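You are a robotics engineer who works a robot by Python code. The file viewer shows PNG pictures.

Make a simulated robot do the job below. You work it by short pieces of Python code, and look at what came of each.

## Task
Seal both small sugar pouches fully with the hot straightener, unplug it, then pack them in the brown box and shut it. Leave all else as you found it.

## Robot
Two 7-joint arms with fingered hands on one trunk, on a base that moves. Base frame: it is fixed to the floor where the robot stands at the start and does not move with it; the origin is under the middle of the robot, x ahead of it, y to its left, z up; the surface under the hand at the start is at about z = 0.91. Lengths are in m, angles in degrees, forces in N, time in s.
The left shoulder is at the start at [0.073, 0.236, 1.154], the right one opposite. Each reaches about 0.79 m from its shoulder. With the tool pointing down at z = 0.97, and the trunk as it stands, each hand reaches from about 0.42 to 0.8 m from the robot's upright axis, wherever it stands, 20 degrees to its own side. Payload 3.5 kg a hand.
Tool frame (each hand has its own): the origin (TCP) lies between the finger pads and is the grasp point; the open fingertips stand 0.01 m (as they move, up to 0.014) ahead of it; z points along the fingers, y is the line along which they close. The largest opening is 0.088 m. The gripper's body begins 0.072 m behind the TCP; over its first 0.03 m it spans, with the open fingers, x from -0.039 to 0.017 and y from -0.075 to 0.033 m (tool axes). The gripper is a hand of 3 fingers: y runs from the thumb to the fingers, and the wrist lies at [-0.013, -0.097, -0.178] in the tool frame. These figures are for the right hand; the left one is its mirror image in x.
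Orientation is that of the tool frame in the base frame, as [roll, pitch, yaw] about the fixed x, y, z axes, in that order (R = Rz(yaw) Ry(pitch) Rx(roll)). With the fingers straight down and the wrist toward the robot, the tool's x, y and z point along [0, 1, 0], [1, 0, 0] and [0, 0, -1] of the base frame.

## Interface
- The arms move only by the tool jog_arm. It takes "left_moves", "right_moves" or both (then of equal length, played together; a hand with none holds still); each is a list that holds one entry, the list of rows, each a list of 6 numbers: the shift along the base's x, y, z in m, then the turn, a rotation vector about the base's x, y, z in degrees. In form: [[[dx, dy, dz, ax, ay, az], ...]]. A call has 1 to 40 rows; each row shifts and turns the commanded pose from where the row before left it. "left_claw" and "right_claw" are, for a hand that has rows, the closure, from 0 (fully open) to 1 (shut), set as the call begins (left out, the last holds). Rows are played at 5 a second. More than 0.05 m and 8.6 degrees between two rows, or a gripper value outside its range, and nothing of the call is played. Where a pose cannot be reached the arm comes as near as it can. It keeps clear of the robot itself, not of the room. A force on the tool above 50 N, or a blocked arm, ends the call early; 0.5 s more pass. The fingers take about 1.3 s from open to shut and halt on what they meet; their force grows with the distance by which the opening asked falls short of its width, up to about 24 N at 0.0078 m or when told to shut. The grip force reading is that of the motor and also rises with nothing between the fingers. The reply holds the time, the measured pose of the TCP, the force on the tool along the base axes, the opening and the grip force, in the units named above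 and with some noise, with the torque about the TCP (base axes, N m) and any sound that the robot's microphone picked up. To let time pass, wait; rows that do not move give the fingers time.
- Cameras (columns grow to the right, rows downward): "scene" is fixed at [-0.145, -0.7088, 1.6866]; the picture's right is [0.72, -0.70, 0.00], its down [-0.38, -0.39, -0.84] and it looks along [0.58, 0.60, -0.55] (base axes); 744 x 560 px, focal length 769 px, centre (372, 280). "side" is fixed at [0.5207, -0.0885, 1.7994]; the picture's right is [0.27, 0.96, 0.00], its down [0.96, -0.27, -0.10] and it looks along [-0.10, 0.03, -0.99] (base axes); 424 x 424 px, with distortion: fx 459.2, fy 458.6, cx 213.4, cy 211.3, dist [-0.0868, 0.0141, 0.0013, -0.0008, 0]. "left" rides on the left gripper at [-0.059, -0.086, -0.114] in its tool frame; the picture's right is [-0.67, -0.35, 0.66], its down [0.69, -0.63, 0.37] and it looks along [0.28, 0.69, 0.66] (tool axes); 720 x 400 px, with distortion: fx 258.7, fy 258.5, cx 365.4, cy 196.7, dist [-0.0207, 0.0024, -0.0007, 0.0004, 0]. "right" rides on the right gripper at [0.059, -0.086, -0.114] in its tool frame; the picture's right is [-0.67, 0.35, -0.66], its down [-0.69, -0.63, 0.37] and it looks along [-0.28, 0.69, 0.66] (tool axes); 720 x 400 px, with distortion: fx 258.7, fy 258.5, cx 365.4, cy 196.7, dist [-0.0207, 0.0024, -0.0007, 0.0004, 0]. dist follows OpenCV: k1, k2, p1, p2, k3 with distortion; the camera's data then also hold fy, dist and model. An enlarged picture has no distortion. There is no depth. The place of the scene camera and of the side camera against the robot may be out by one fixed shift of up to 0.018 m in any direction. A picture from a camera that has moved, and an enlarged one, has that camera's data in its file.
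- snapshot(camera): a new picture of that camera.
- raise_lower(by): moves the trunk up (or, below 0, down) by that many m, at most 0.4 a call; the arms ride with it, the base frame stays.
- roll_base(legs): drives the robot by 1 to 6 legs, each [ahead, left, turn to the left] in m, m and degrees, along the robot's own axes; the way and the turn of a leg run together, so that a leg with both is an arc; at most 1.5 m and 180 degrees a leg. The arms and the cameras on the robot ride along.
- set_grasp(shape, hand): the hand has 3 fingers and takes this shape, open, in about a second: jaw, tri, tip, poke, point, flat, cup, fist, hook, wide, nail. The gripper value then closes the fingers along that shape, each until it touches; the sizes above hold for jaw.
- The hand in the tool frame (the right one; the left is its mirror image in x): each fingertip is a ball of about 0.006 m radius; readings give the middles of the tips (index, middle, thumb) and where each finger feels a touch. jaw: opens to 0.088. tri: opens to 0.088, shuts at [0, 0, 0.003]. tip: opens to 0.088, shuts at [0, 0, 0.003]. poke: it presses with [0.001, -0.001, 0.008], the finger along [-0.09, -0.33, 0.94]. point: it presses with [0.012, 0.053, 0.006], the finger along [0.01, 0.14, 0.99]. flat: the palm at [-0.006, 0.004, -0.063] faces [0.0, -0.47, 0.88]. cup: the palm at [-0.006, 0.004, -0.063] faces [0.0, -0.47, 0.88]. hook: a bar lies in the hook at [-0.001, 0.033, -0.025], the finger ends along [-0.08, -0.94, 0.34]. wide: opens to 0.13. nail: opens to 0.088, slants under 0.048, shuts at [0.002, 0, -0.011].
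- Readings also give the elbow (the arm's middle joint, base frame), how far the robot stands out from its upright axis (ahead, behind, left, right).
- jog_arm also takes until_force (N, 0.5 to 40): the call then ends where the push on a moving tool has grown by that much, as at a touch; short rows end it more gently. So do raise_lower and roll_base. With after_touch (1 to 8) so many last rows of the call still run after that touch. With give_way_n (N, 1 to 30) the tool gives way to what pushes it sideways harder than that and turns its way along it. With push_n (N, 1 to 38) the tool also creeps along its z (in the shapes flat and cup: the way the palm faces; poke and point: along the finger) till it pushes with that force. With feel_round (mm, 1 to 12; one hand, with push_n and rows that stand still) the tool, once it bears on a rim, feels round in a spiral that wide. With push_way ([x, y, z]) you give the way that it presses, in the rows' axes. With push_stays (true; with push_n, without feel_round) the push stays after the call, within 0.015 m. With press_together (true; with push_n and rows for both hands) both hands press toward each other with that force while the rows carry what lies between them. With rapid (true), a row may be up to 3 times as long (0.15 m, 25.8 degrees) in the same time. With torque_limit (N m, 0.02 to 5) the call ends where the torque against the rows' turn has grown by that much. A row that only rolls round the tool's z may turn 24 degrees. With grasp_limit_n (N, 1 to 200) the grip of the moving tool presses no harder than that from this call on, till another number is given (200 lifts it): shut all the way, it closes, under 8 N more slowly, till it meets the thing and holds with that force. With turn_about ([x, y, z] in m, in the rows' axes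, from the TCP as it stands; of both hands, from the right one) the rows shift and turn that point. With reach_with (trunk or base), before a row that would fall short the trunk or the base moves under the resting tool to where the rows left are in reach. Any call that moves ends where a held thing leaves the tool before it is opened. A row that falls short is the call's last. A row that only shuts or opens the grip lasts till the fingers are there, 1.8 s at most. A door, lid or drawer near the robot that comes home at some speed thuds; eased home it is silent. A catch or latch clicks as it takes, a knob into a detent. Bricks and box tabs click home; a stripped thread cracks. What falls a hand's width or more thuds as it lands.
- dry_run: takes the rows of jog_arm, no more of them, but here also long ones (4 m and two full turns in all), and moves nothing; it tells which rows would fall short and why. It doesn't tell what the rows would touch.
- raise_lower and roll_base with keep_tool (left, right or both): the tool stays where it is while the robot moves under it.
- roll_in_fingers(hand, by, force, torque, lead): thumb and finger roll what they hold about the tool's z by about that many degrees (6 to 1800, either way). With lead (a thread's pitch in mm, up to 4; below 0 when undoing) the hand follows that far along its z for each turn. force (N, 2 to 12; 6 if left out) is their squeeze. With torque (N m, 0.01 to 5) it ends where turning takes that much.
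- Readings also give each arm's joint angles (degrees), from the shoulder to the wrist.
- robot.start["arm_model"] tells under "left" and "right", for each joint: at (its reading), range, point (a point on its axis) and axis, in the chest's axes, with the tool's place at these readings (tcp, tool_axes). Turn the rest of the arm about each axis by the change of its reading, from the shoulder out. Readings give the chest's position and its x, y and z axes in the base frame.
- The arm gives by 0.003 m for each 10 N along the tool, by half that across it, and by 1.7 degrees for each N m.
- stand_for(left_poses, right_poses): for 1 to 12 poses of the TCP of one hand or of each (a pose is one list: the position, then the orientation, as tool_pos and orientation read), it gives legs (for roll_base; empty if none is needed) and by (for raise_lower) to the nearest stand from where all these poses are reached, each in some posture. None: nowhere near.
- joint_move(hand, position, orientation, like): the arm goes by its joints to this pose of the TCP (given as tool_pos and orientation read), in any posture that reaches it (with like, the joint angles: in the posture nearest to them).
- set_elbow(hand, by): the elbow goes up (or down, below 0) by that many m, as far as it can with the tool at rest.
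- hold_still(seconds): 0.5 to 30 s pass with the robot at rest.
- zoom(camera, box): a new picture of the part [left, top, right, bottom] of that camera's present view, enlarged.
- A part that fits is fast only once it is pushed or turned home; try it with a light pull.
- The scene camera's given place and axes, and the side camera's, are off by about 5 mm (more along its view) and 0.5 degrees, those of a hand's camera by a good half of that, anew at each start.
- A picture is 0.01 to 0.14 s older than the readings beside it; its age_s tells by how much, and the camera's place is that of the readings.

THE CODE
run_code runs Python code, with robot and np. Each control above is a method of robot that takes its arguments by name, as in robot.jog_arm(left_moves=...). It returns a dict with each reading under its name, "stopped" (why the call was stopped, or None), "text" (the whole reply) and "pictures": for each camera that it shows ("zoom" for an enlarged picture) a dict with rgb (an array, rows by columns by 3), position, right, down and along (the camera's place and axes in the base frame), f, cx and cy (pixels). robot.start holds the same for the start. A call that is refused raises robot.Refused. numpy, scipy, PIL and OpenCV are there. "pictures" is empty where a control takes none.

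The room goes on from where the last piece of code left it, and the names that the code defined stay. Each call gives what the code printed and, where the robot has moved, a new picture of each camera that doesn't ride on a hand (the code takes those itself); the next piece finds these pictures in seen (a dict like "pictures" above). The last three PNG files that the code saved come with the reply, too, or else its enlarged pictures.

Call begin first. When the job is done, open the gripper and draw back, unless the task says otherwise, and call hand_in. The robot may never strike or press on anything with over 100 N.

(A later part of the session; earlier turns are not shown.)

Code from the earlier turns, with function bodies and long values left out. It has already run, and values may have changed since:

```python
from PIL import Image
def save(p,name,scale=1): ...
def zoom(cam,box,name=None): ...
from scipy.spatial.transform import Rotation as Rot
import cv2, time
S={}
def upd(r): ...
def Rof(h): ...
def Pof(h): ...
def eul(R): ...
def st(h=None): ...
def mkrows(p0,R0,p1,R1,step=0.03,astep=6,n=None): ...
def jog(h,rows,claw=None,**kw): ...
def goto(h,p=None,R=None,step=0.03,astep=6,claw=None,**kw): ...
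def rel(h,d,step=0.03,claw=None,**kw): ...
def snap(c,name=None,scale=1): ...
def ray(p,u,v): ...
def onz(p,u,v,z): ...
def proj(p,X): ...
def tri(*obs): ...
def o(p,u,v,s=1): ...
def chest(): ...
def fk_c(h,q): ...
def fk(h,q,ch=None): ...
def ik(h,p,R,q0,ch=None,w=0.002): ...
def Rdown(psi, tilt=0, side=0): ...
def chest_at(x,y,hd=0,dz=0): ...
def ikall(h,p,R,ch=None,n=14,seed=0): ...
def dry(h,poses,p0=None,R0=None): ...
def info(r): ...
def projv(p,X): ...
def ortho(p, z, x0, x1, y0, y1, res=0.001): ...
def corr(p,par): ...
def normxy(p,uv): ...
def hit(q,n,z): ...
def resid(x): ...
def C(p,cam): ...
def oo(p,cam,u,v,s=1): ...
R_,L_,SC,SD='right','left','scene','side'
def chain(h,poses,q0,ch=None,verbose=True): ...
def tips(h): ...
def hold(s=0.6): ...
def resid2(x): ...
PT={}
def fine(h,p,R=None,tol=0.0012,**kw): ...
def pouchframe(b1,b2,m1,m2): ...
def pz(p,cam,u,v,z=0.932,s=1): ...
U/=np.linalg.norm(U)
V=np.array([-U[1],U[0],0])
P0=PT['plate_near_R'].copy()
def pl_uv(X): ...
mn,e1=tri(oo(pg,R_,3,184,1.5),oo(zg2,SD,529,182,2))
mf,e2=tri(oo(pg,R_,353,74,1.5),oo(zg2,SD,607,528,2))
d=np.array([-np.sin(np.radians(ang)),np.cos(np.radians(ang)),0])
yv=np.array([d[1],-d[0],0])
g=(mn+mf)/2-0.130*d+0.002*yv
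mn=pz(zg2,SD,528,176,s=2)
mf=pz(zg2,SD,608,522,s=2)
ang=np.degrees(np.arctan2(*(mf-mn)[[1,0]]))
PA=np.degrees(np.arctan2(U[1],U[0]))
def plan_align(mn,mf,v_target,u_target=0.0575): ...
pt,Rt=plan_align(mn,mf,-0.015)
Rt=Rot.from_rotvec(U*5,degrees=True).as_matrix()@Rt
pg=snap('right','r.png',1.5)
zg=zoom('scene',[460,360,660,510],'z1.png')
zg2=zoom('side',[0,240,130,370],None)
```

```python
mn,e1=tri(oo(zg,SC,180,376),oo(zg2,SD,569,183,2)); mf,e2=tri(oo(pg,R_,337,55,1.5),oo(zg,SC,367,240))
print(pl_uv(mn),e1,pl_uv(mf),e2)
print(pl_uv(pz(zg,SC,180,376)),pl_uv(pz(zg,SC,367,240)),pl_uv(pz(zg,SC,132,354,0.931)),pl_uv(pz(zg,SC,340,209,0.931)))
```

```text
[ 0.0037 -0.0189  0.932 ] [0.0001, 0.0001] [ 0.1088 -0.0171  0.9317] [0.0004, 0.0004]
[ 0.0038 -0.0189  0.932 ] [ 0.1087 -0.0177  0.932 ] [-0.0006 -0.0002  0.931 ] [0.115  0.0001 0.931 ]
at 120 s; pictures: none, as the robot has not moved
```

```python
pt,Rt=plan_align(mn,mf,-0.008); pt[2]=Pof('right')[2]
r=goto('right',pt,Rt,step=0.002,astep=1.5); hold(0.6); st('right'); print(S['right_mean force'])
for i in range(3):
    r=rel('right',V*0.005,step=0.0017); hold(0.5); print(Pof('right'),S['right_mean force'])
pg=snap('right','r.png',1.5)
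zg=zoom('scene',[460,360,660,510],'z1.png')
```

```text
right pos [0.5147, -0.445, 0.9225] ori [173.9, -5.1, 84.0] F [0.0, -1.8, 4.2] T [0.03, -0.01, -0.03] gap 0.1025 gf 7.0 j [81.3, 32.0, -68.1, 87.9, 64.1, -92.5, 111.4] elb [0.2766, -0.7228, 1.0903]
t 122.2 stopped None
[0.08, -2.13, 3.75]
[ 0.5134 -0.4395  0.9215] [-0.36, -2.06, 4.24]
[ 0.5142 -0.4346  0.9203] [-0.2, -2.15, 4.22]
[ 0.5154 -0.4294  0.921 ] [0.3, -2.52, 4.24]
at 127 s; pictures: scene, side, r.png, z1.png
```

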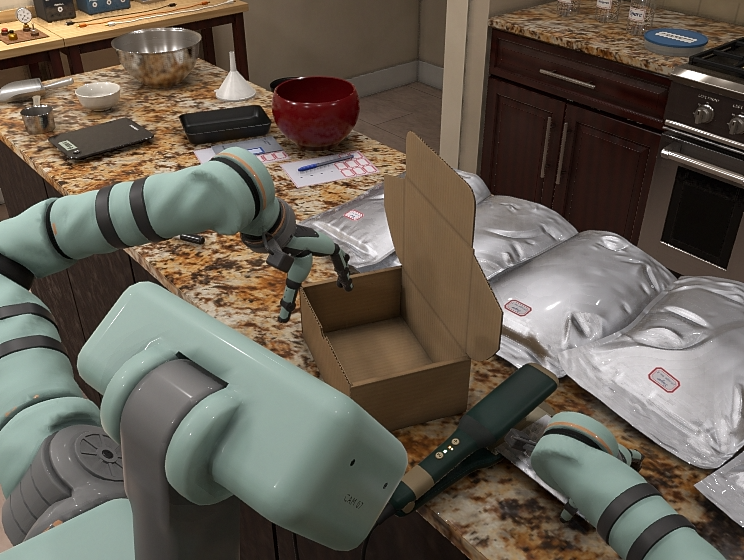

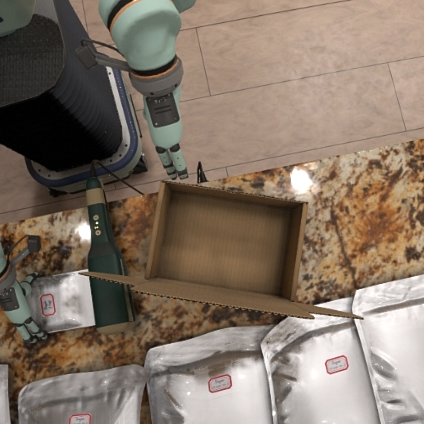

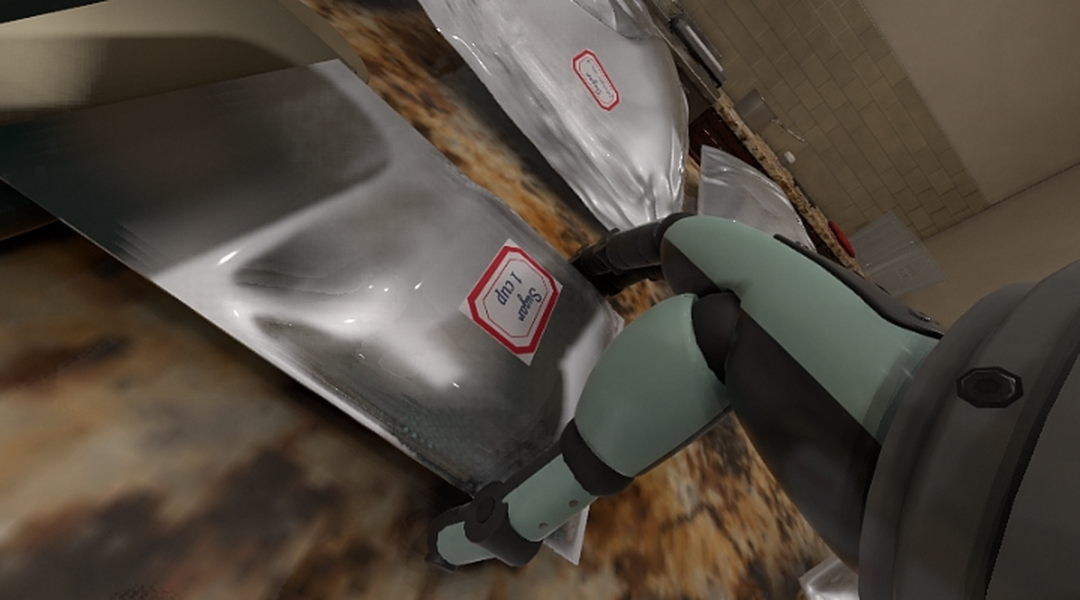

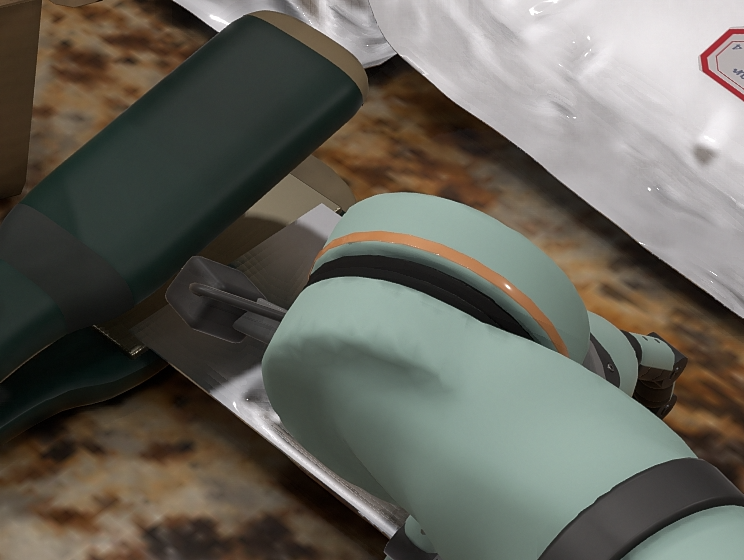

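```python
mn=pz(zg,SC,128,331); mf=pz(zg,SC,322,204); print(pl_uv(mn),pl_uv(mf))
pt,Rt=plan_align(mn,mf,0.030); pt[2]=Pof('right')[2]; print(pt-Pof('right'))
r=goto('right',pt,Rt,step=0.002,astep=1.5); hold(0.6); st('right'); print(S['right_mean force'])
r=jog('right',[[0]*6]*6,claw=0.0)
r=rel('right',[0,-0.01,0.06],step=0.015)
r=goto('right',[0.50,-0.52,1.03],Rdown(50)); info(r)
pg=snap('right','r.png',1.5)
zg=zoom('scene',[460,360,660,510],'z1.png')
zg2=zoom('side',[0,240,130,370],None); save(zg2,'z3.png',2)
```

```text
[0.0058 0.0077 0.932 ] [0.111  0.0056 0.932 ]
[0.0035 0.0231 0.    ]
right pos [0.5201, -0.407, 0.9209] ori [173.7, -5.3, 85.3] F [-0.3, -2.3, 3.3] T [0.02, -0.03, -0.04] gap 0.1032 gf 7.2 j [83.2, 25.6, -68.2, 81.2, 63.0, -91.5, 109.9] elb [0.278, -0.6889, 1.0919]
t 129.8 stopped None
[-0.11, -2.26, 3.72]
right joints allow a turn about the tool's z of: [140.0, -70.0]
at 137 s; pictures: scene, side, r.png, z1.png, z3.png
```

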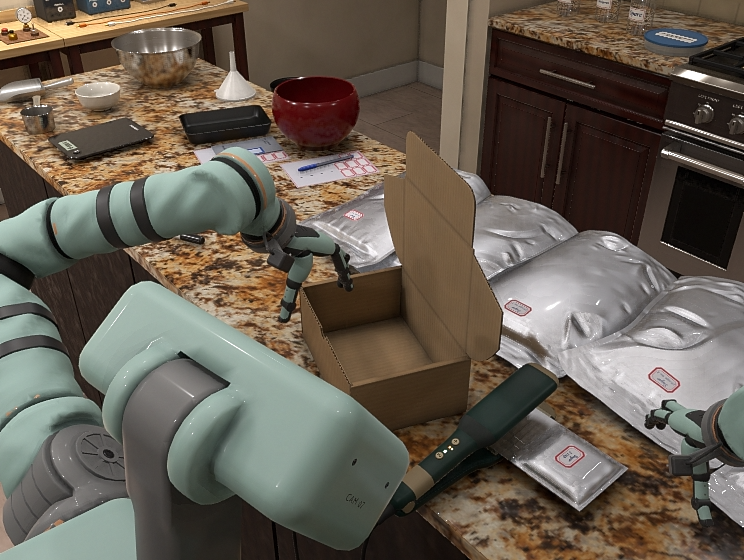

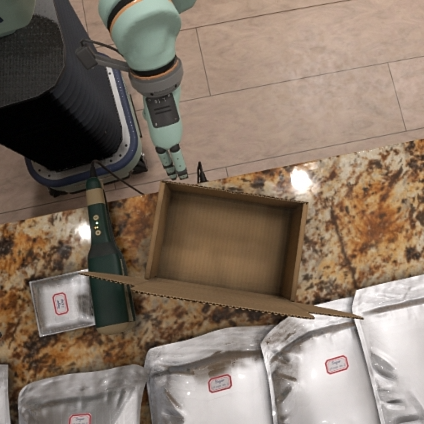

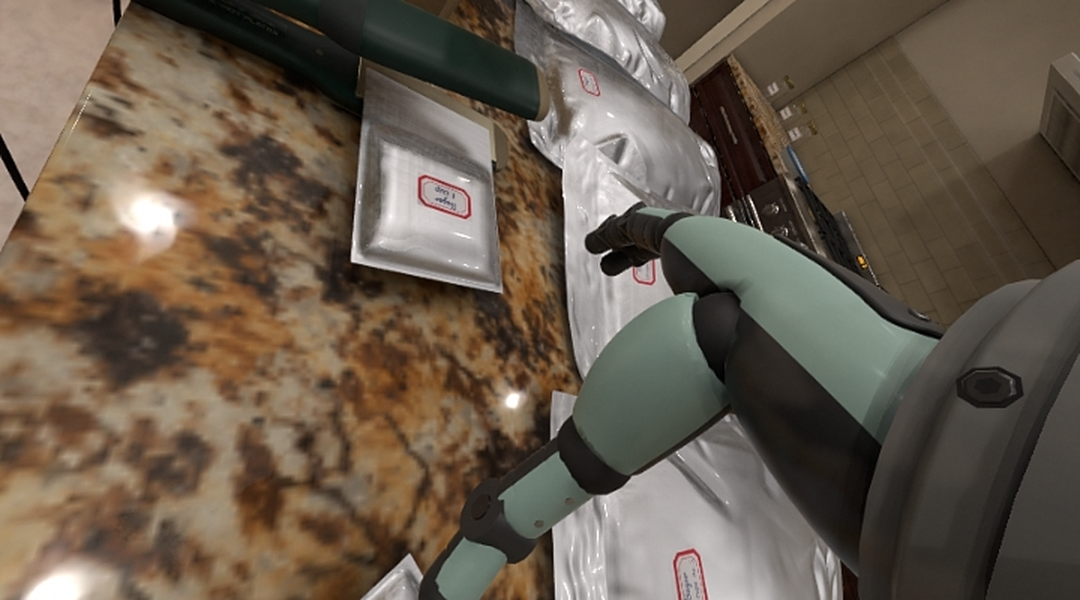

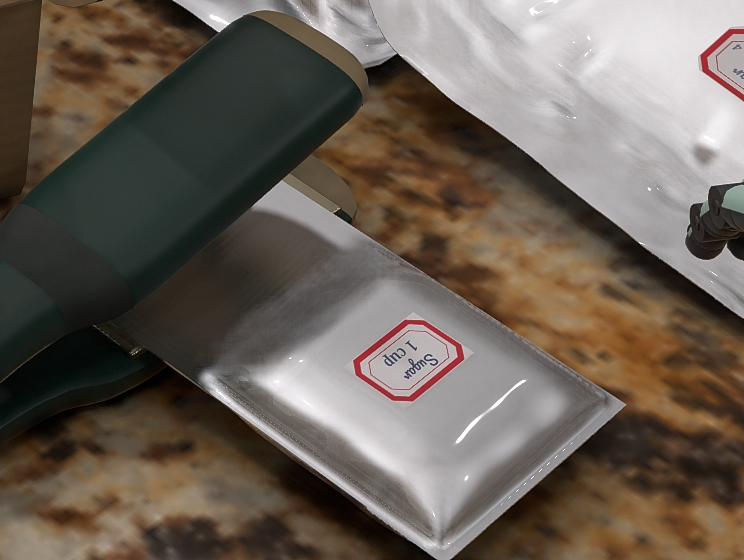

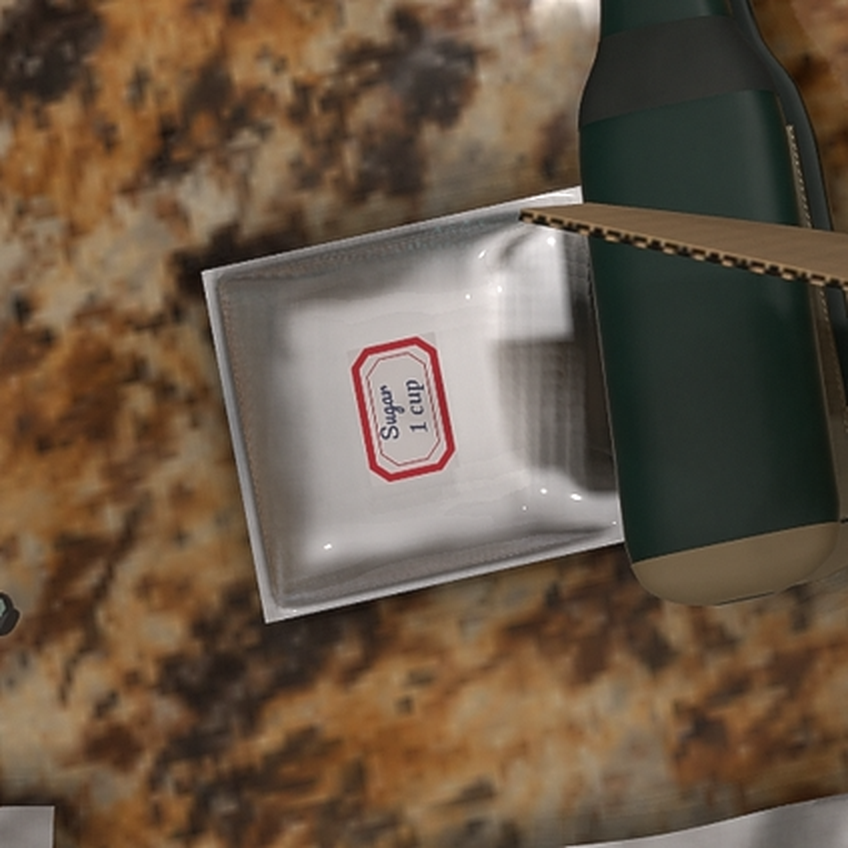

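```python
r=upd(robot.set_grasp(shape='poke',hand='left')); print(S['left_fingertips'])
fd=np.array([0.09,-0.33,0.94]); fd/=np.linalg.norm(fd)
Rp=Rdown(-4,22); a=Rp@fd; print(a)
ax=np.cross(a,[0.05,0,-1]); Rp=Rot.from_rotvec(ax/np.linalg.norm([0.05,0,-1])).as_matrix()@Rp; print(Rp@fd,eul(Rp))
PK=np.array([-0.001,-0.001,0.008])
press_pt=np.array([0.458,-0.2798,0.979])
dry('left',[([0.40,-0.28,1.08],Rp),(press_pt-Rp@PK,Rp),(press_pt-Rp@PK+[0.006,0,-0.03],Rp)])
r=goto('left',[0.40,-0.275,1.09],Rp); info(r)
r=fine('left',press_pt-Rp@PK+[0,0,0.02],Rp,step=0.015); st('left'); print(tips('left'))
pl=snap('left','l.png',1.5)
zg=zoom('scene',[400,300,640,480],'z1.png')
```

```text
[[-0.0008, 0.0045, 0.0039], [0.0088, -0.0028, -0.0351], [-0.0102, 0.0026, -0.032]]
[ 0.0523  0.0865 -0.9949]
[ 0.0499  0.0001 -0.9988] [157.7898   4.9496  85.7432]
5 every row is in reach
left fingertips at the last pose, as now bent (base frame): [[0.469, -0.279, 0.954], [0.448, -0.266, 0.987], [0.452, -0.284, 0.988]]
left joints allow a turn about the tool's z of: [160.0, -40.0]
left pos [0.4547, -0.2784, 1.0059] ori [157.9, 4.8, 85.8] F [0.1, 0.0, 0.6] T [-0.02, 0.0, -0.02] gap 0.0001 gf 0.0 j [61.2, 59.3, -46.0, 125.1, 54.8, -91.3, 99.6] elb [0.1871, 0.0142, 1.0784]
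t 144.8 stopped None
[[ 0.4557 -0.2812  1.0037]
 [ 0.4384 -0.2657  1.0412]
 [ 0.44   -0.2795  1.0374]]
at 145 s; pictures: scene, side, l.png, z1.png
```

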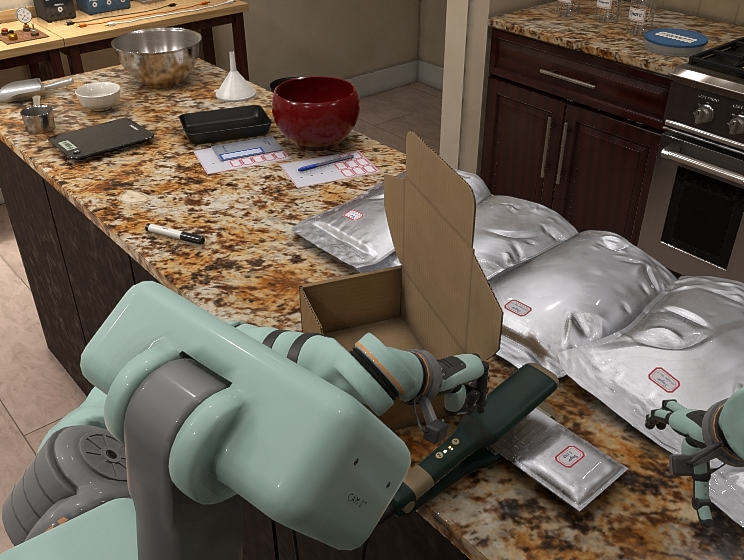

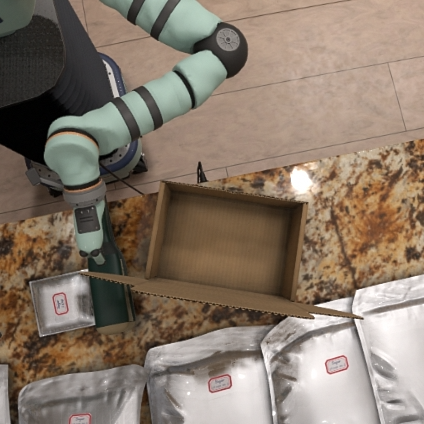

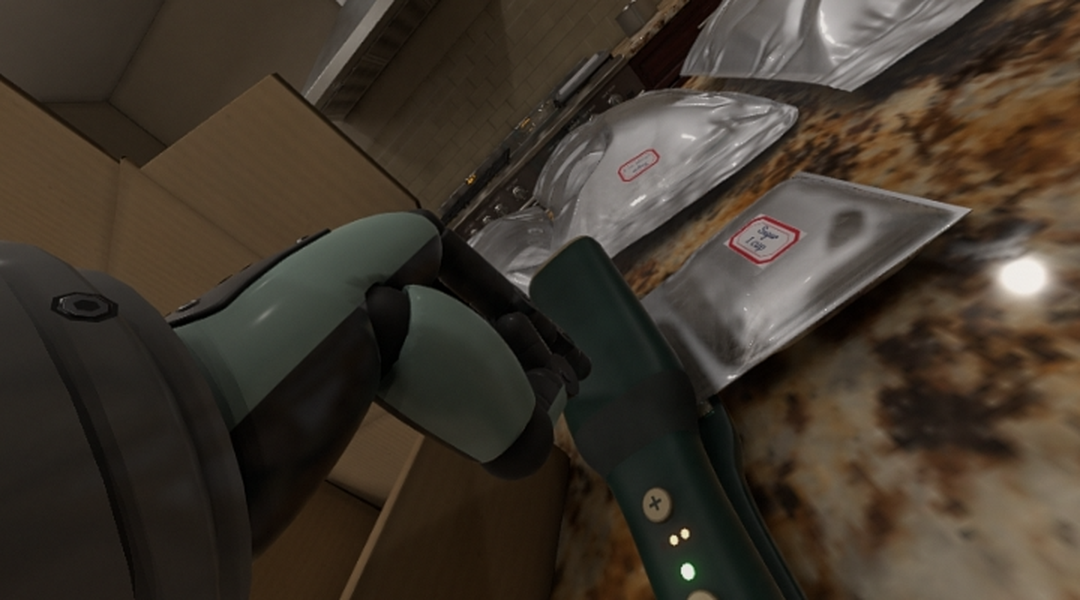

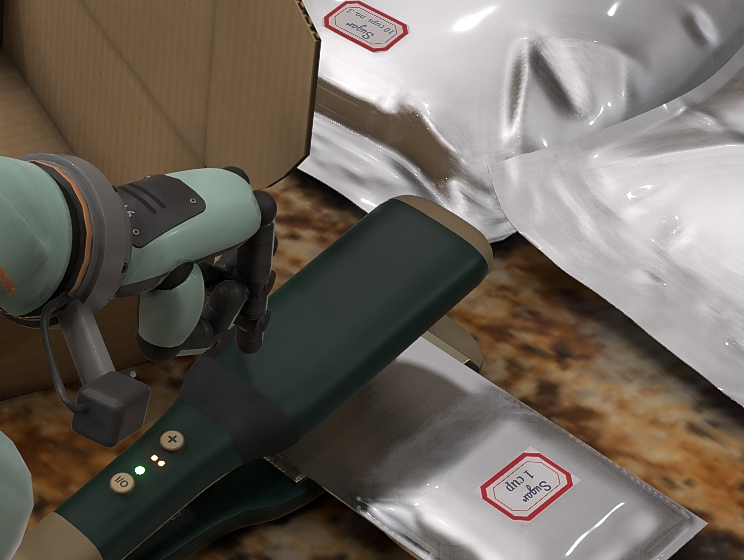

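```python
r=rel('left',[0.002,0.0012,-0.014],step=0.007); hold(0.5); print(Pof('left'),S['left_mean force'],tips('left')[0])
for i in range(5):
    dd=np.array([0,0,-0.005])+U*(0.0 if i==0 else 0.0013)
    r=rel('left',dd,step=0.0025); hold(0.5); print(Pof('left'),S['left_mean force'],tips('left')[0],S.get('left_touch'))
pr_=snap('right','r.png',1.5)
zg=zoom('scene',[400,300,640,480],'z1.png')
```

```text
[ 0.4585 -0.2763  0.9916] [0.54, 0.0, 0.0] [ 0.4595 -0.2791  0.9894]
[ 0.4589 -0.2766  0.9879] [0.33, 0.22, -0.29] [ 0.4599 -0.2794  0.9857] None
[ 0.4593 -0.2758  0.9838] [-0.12, -0.11, 1.87] [ 0.4603 -0.2786  0.9816] [[0.0, 0.0033, 0.008], None, None]
[ 0.4596 -0.2767  0.9774] [0.22, 0.74, 2.28] [ 0.4616 -0.2791  0.9752] [[-0.0003, 0.0033, 0.0081], None, None]
[ 0.4617 -0.2768  0.9731] [-0.08, 0.53, 2.68] [ 0.4623 -0.278   0.9715] [[-0.0008, 0.0021, 0.0084], None, None]
[ 0.4617 -0.2763  0.9673] [-1.02, 0.83, 3.23] [ 0.4643 -0.2789  0.9659] [[-0.0006, 0.0018, 0.0078], None, None]
at 153 s; pictures: scene, side, r.png, z1.png
```

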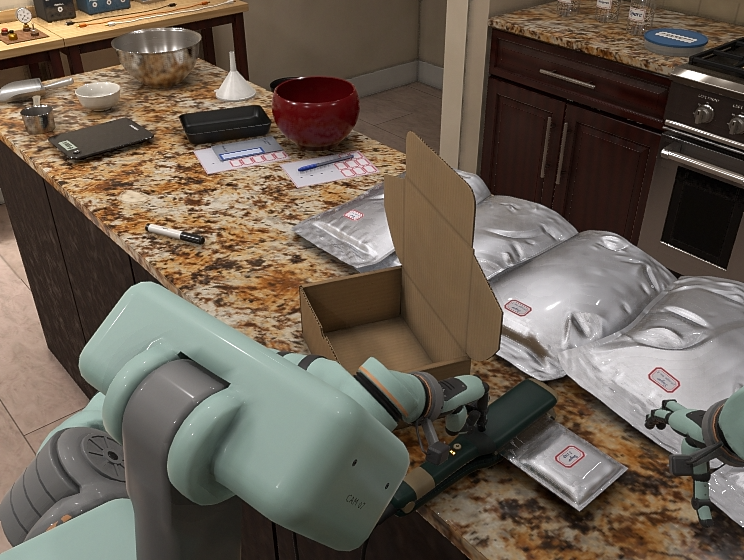

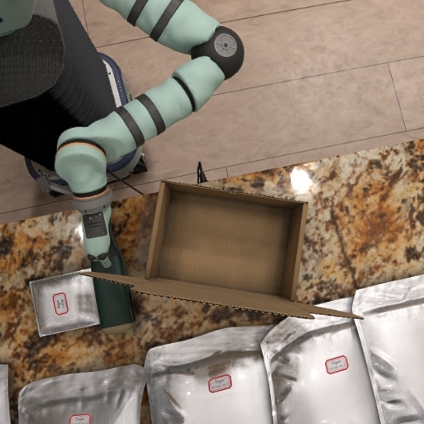

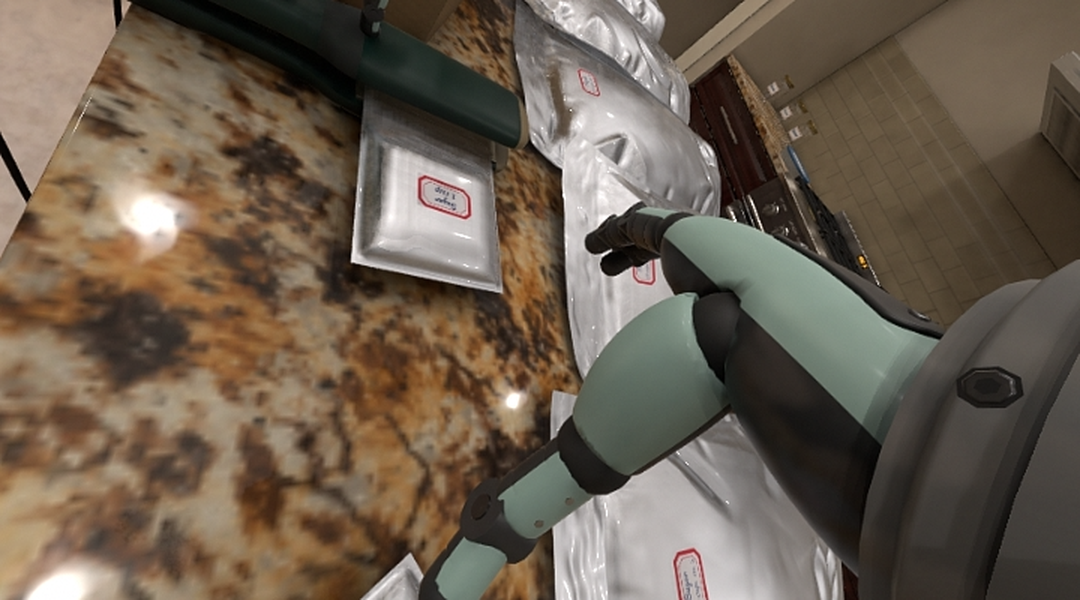

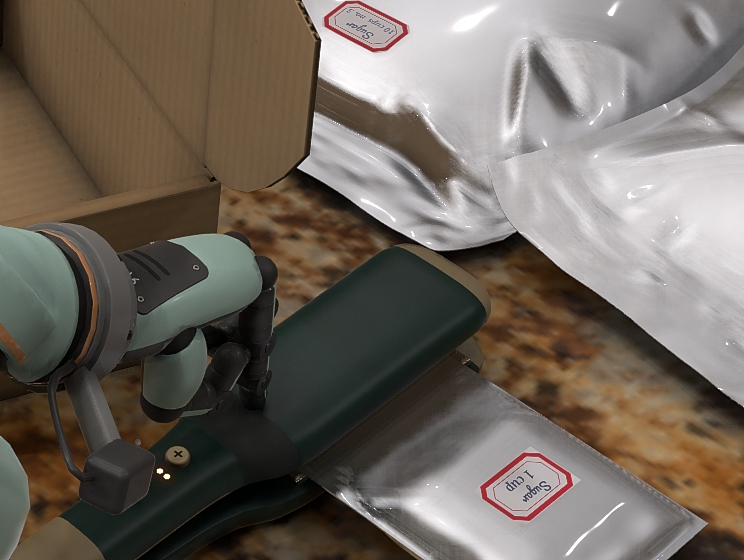

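```python
t0=S['clock']
r=jog('left',[[0]*6]*20,push_n=22,push_way=[0,0,-1]); print(S['clock']-t0,Pof('left'),S['left_wrist_force'],S.get('left_mean force'),tips('left')[0],S.get('left_touch')); info(r)
r=jog('left',[[0,0,0.012,0,0,0]]+[list(-U*0.002+[0,0,0.01])+[0,0,0]]*3+[[0,0,0.012,0,0,0]]); print(S['clock']-t0); st('left'); info(r)
pr_=snap('right','r.png',1.5)
zr=zoom('right',[200,10,380,130],'z2.png')
zg=zoom('scene',[480,390,600,480],'z1.png')
```

```text
4.300000000000011 [ 0.4623 -0.2774  0.9562] [1.7, 0.6, 21.6] [-0.76, 0.67, 18.1] [ 0.4659 -0.2796  0.9544] [[-0.0014, 0.0062, 0.0075], None, None]
left joints allow a turn about the tool's z of: [50.0, -90.0]
5.800000000000011
left pos [0.4567, -0.2773, 0.9997] ori [157.7, 4.9, 86.0] F [0.2, 0.1, 0.7] T [0.0, 0.0, 0.01] gap 0.0001 gf 0.0 j [59.3, 58.5, -44.8, 124.7, 53.3, -90.7, 98.3] elb [0.1835, 0.0154, 1.0712]
t 158.9 stopped None
left joints allow a turn about the tool's z of: [300.0, -50.0]
at 159 s; pictures: scene, side, r.png, z2.png, z1.png
```

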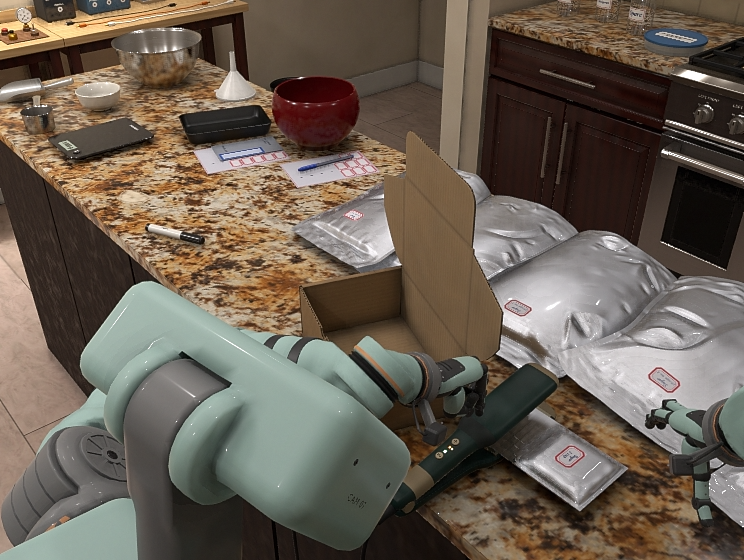

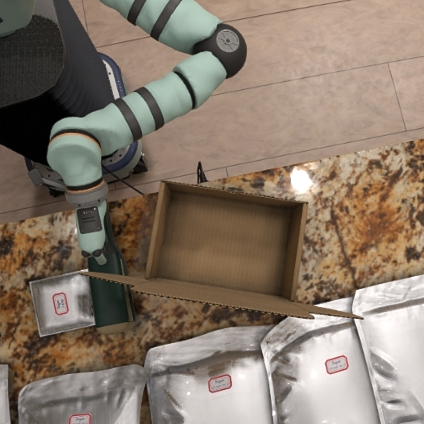

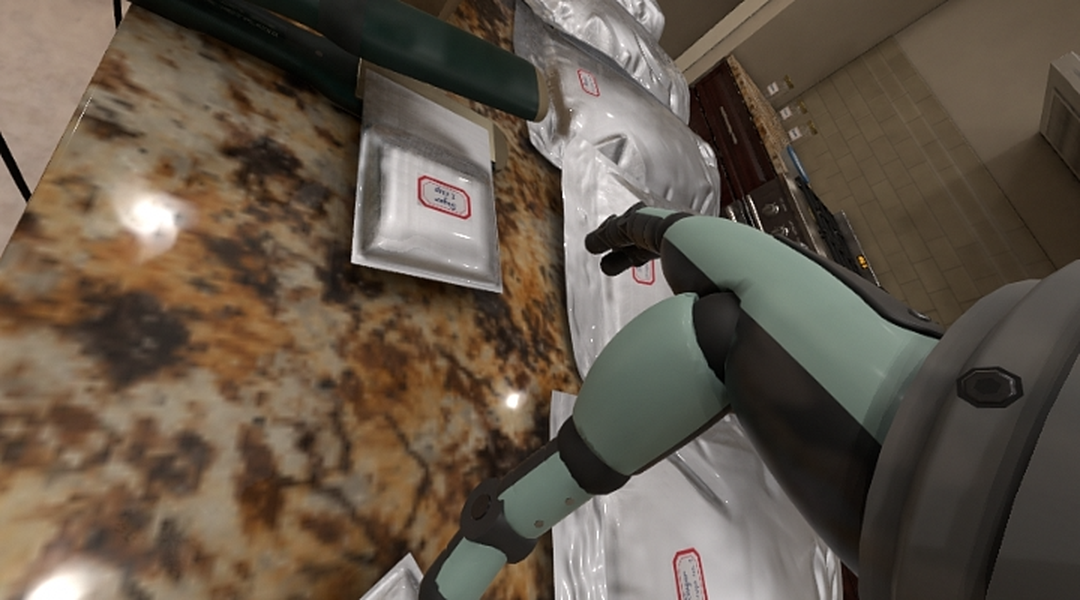

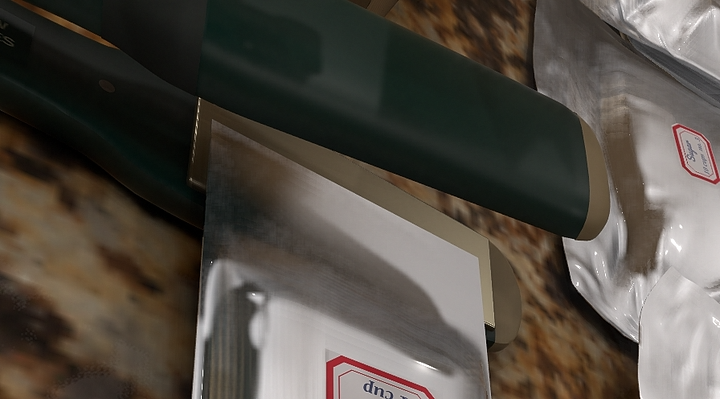

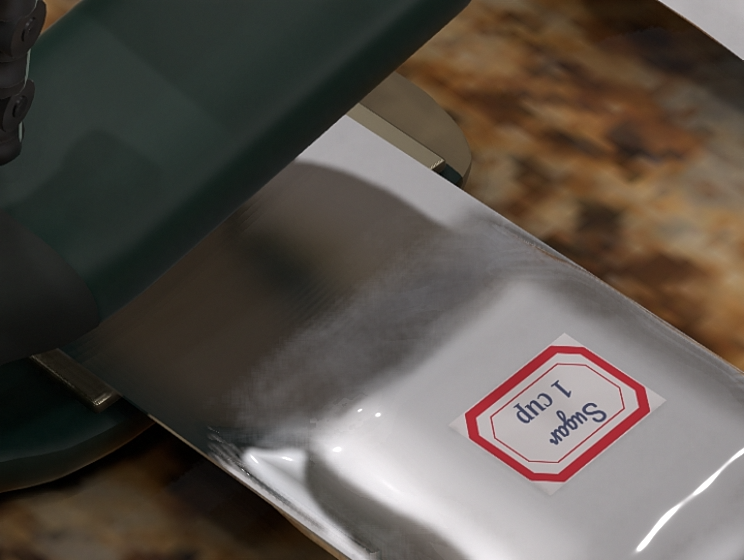

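```python
a=np.asarray(pg['rgb'])[20:140,220:360]; b=np.asarray(pr_['rgb'])[20:140,220:360]
Image.fromarray(np.hstack([a,b]).astype('uint8')).resize((1400,600),Image.LANCZOS).save('cmp.png')
z=zoom('scene',[185,115,305,195],'z1.png')
z=zoom('scene',[270,135,390,205],'z2.png')
```

```text
at 159 s; pictures: cmp.png, z1.png, z2.png
```

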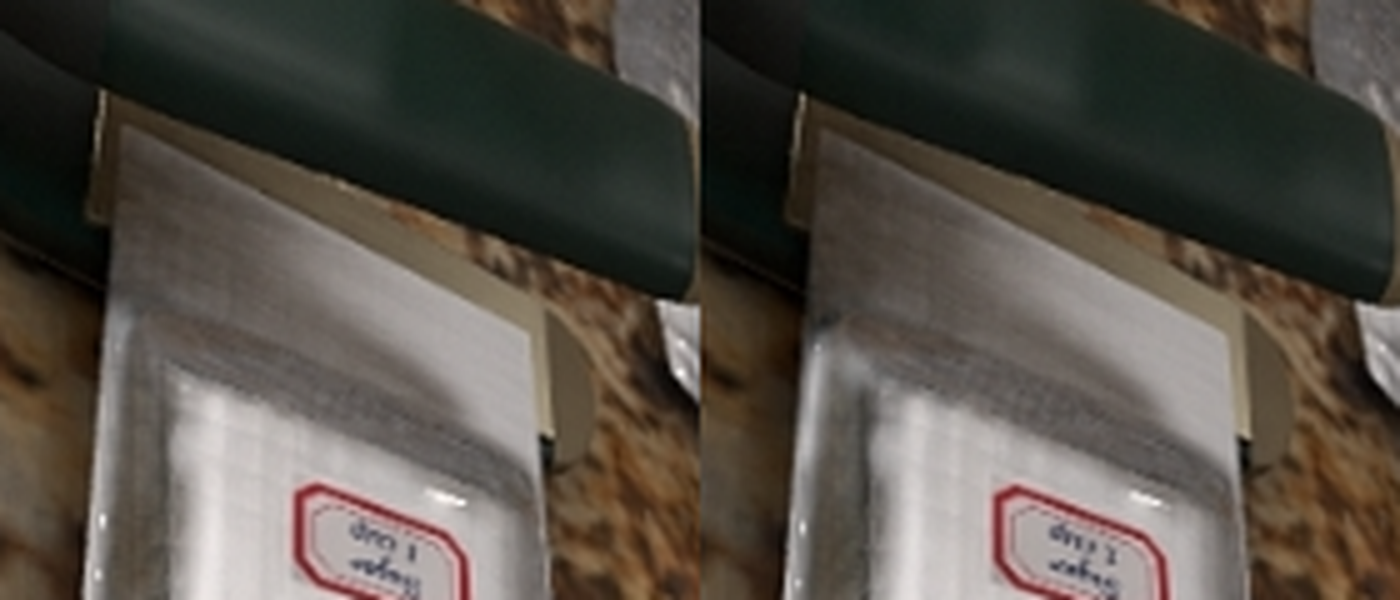

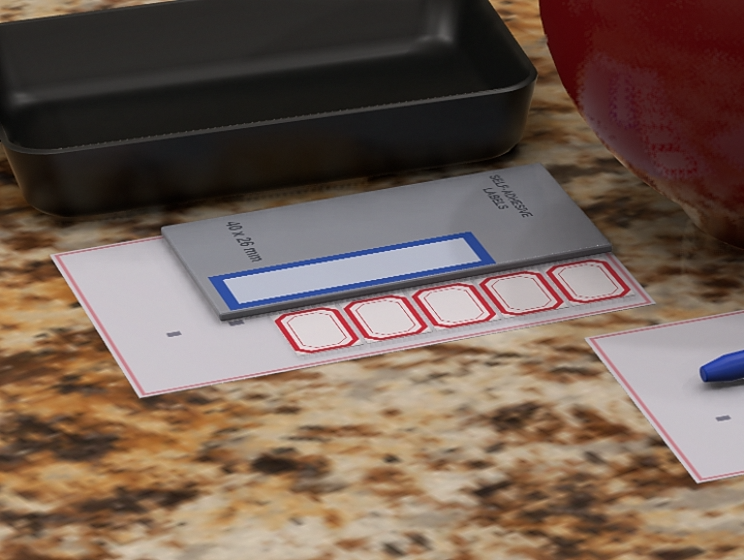

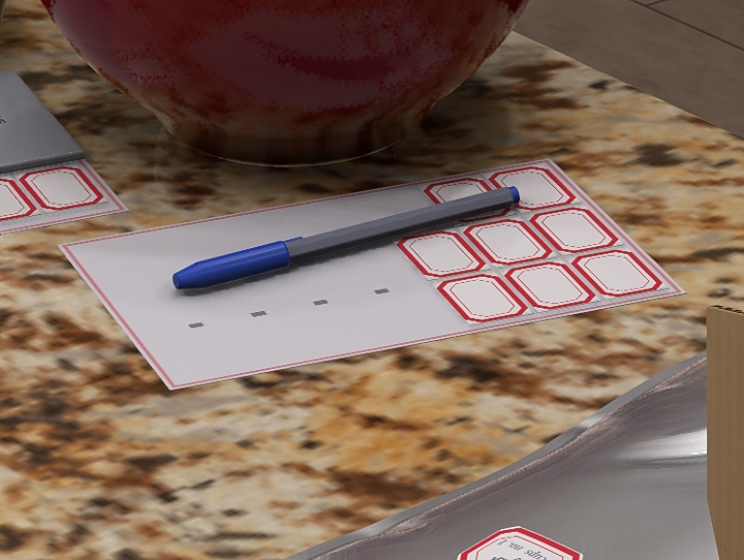

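```python
def press(force,secs,look=False,xo=0.0):
    tp=tips('left')[0]
    start=np.array([0.4595,-0.2800,0.988])+U*xo
    r=goto('left',Pof('left')+start-tp,step=0.01)
    r=jog('left',[list(U*0.001+[0,0,-0.0048])+[0,0,0]]*5)
    t0=S['clock']; out={}
    r=jog('left',[[0]*6]*8,push_n=force,push_way=[0,0,-1],push_stays=True); print('pressed',round(S['clock']-t0,1),S['left_wrist_force'],tips('left')[0]); info(r)
    if look:
        out['l']=zoom('left',[380,170,600,300],'z3.png')
        out['r']=zoom('right',[200,20,380,130],'z4.png')
    r=hold(0.5); 
    rem=secs-(S['clock']-t0-0.5)-0.6
    if rem>=0.5: r=hold(rem)
    print('held',round(S['clock']-t0,1),S['left_mean force'],tips('left')[0]); info(r)
    r=jog('left',[[0,0,0.014,0,0,0]]+[list(-U*0.002+[0,0,0.01])+[0,0,0]]*3+[[0,0,0.012,0,0,0]]); print('up',round(S['clock']-t0,1),tips('left')[0]); info(r)
    return out
o_=press(30,6,look=True)
zr=zoom('right',[200,10,380,130],'z2.png')
```

```text
pressed 2.1 [-3.1, 3.3, 31.2] [ 0.4671 -0.2787  0.9556]
left joints allow a turn about the tool's z of: [50.0, -90.0]
held 5.9 [1.19, 2.37, 30.52] [ 0.4664 -0.2792  0.9538]

up 7.4 [ 0.4589 -0.2794  0.9967]
left joints allow a turn about the tool's z of: [300.0, -50.0]
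at 169 s; pictures: scene, side, z3.png, z4.png, z2.png
```

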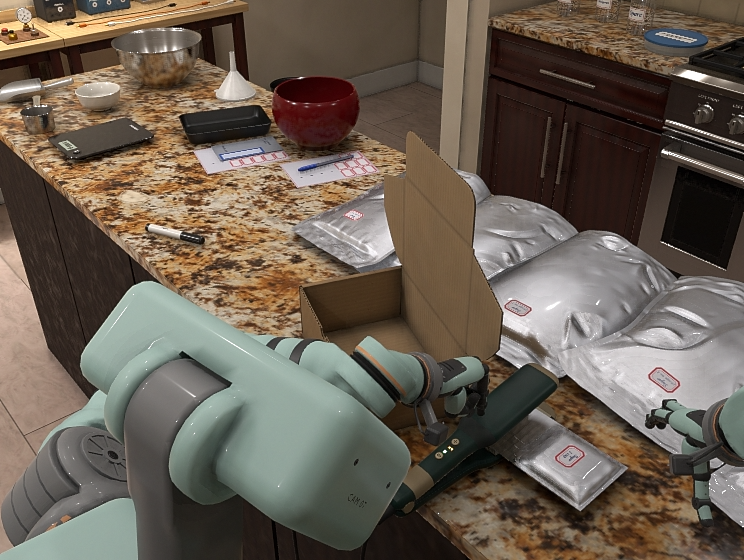

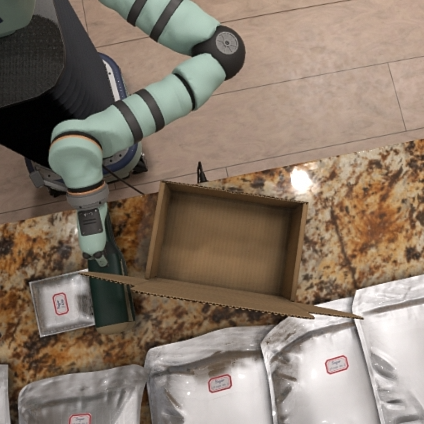

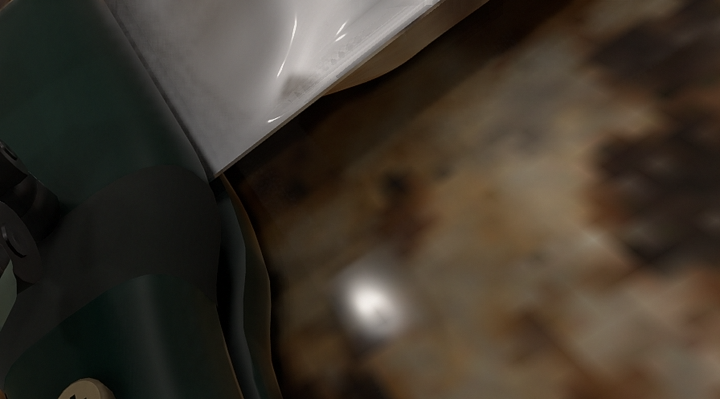

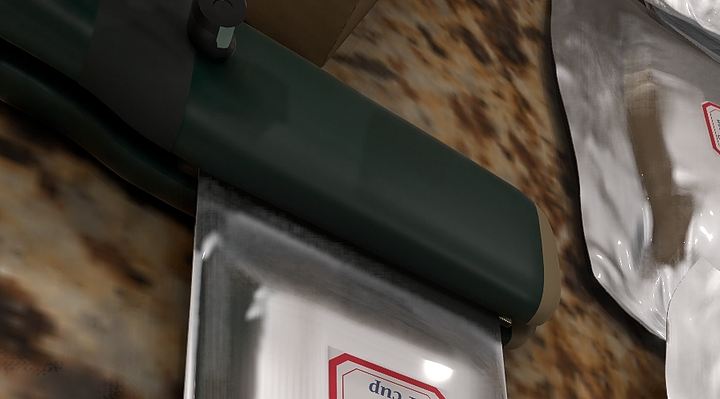

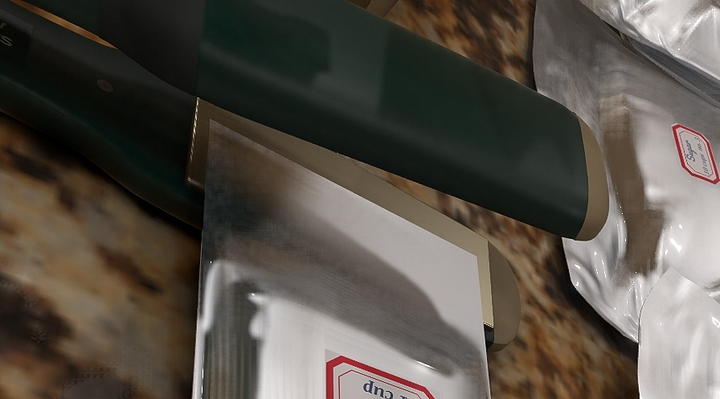

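```python
r=goto('left',Pof('left')+[-0.08,0.0,0.08]); 
r=goto('right',[0.42,-0.66,1.05],Rdown(49)); info(r)
r=goto('right',[0.385,-0.725,0.975],Rdown(49,10)); info(r); st('right')
p=snap('right','r.png',1.5)
def zoomat(cam,p,X,w=120,name='z1.png'):
    c=proj(p,X); H_,W_=np.asarray(p['rgb']).shape[:2]; h=w*H_/W_
    l=int(np.clip(c[0]-w/2,0,W_-w)); t=int(np.clip(c[1]-h/2,0,H_-h))
    return zoom(cam,[l,t,int(l+w),int(t+h)],name)
z=zoomat('right',p,PT['p2mL']*0.8+PT['p2mR']*0.2,240,'z1.png')
z=zoomat('right',p,PT['p2bL'],150,'z2.png')
```

```text
right joints allow a turn about the tool's z of: [150.0, -60.0]
right joints allow a turn about the tool's z of: [110.0, -80.0]
right pos [0.3833, -0.7256, 0.9738] ori [169.8, -0.1, 138.9] F [-0.7, -0.2, 0.1] T [0.0, -0.02, -0.01] gap 0.1301 gf 0.1 j [31.2, 88.9, -22.7, 113.5, 119.6, -51.2, -9.4] elb [0.0536, -0.9616, 1.1408]
t 173.6 stopped None
at 174 s; pictures: scene, side, r.png, z1.png, z2.png
```

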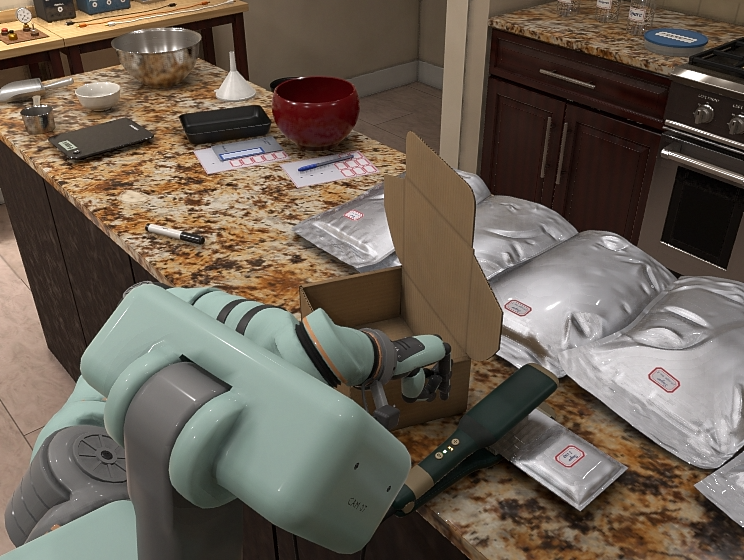

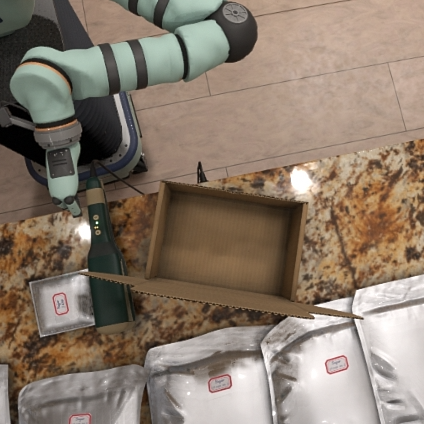

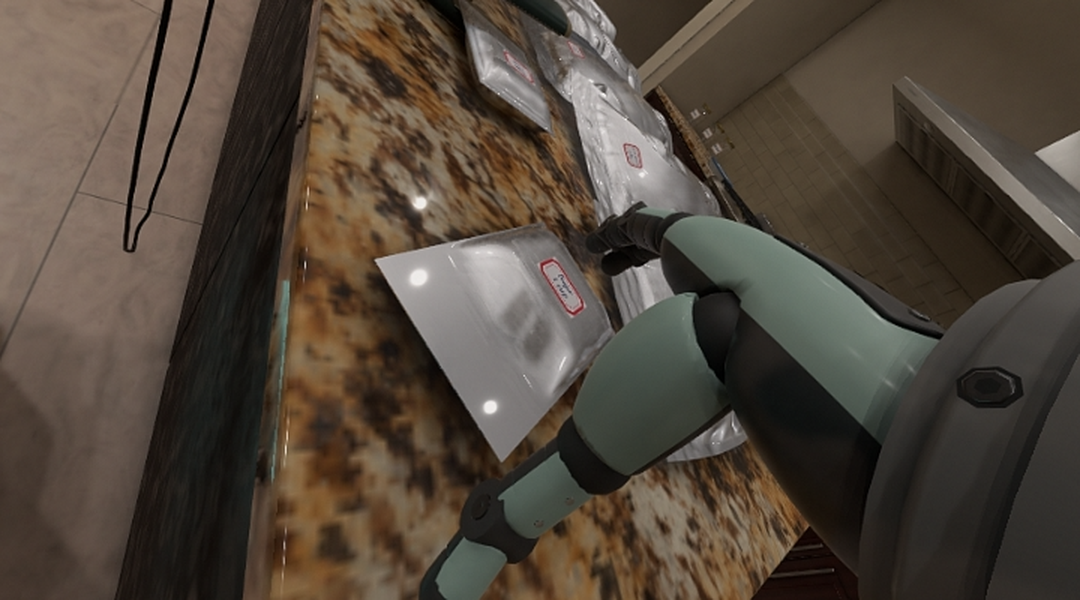

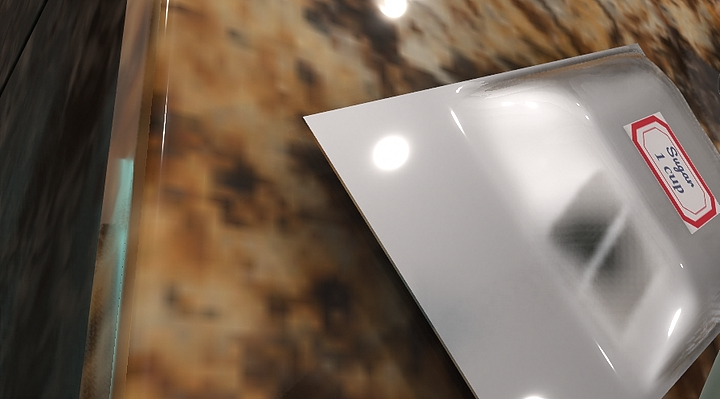

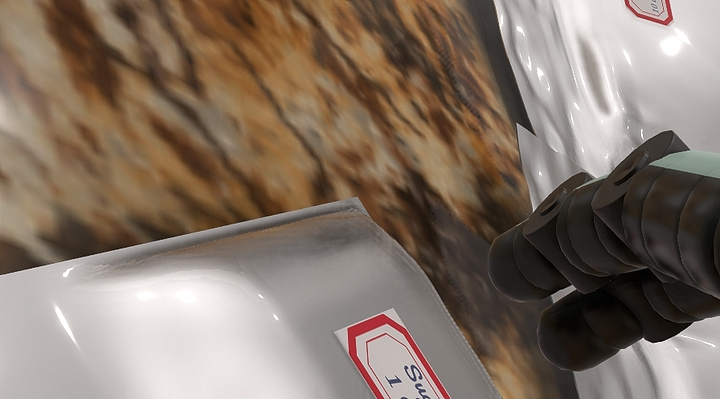

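```python
r=goto('right',[0.45,-0.60,1.05],Rdown(60,10)); 
r=goto('right',[0.565,-0.40,0.99],Rdown(75,15)); info(r); st('right')
p=snap('right','r.png',1.5)
z=zoomat('right',p,P0+U*0.0575+V*0.012,260,None); save(z,'z1.png',1.5)
a=np.asarray(z['rgb']).astype('float32').mean(2); hp=a-cv2.GaussianBlur(a,(0,0),12); hp=cv2.GaussianBlur(hp,(0,0),1)
Image.fromarray(np.clip(128+hp*14,0,255).astype('uint8')).resize((1080,600)).save('hp.png')
```

```text
right joints allow a turn about the tool's z of: [130.0, -10.0]
right pos [0.5654, -0.3986, 0.989] ori [165.0, 0.3, 165.2] F [0.0, -0.3, 0.9] T [-0.01, 0.0, 0.0] gap 0.1301 gf 0.0 j [84.4, 20.7, -40.5, 42.6, 116.5, -74.6, -29.1] elb [0.282, -0.6673, 1.1052]
t 178.6 stopped None
at 179 s; pictures: scene, side, r.png, z1.png, hp.png
```

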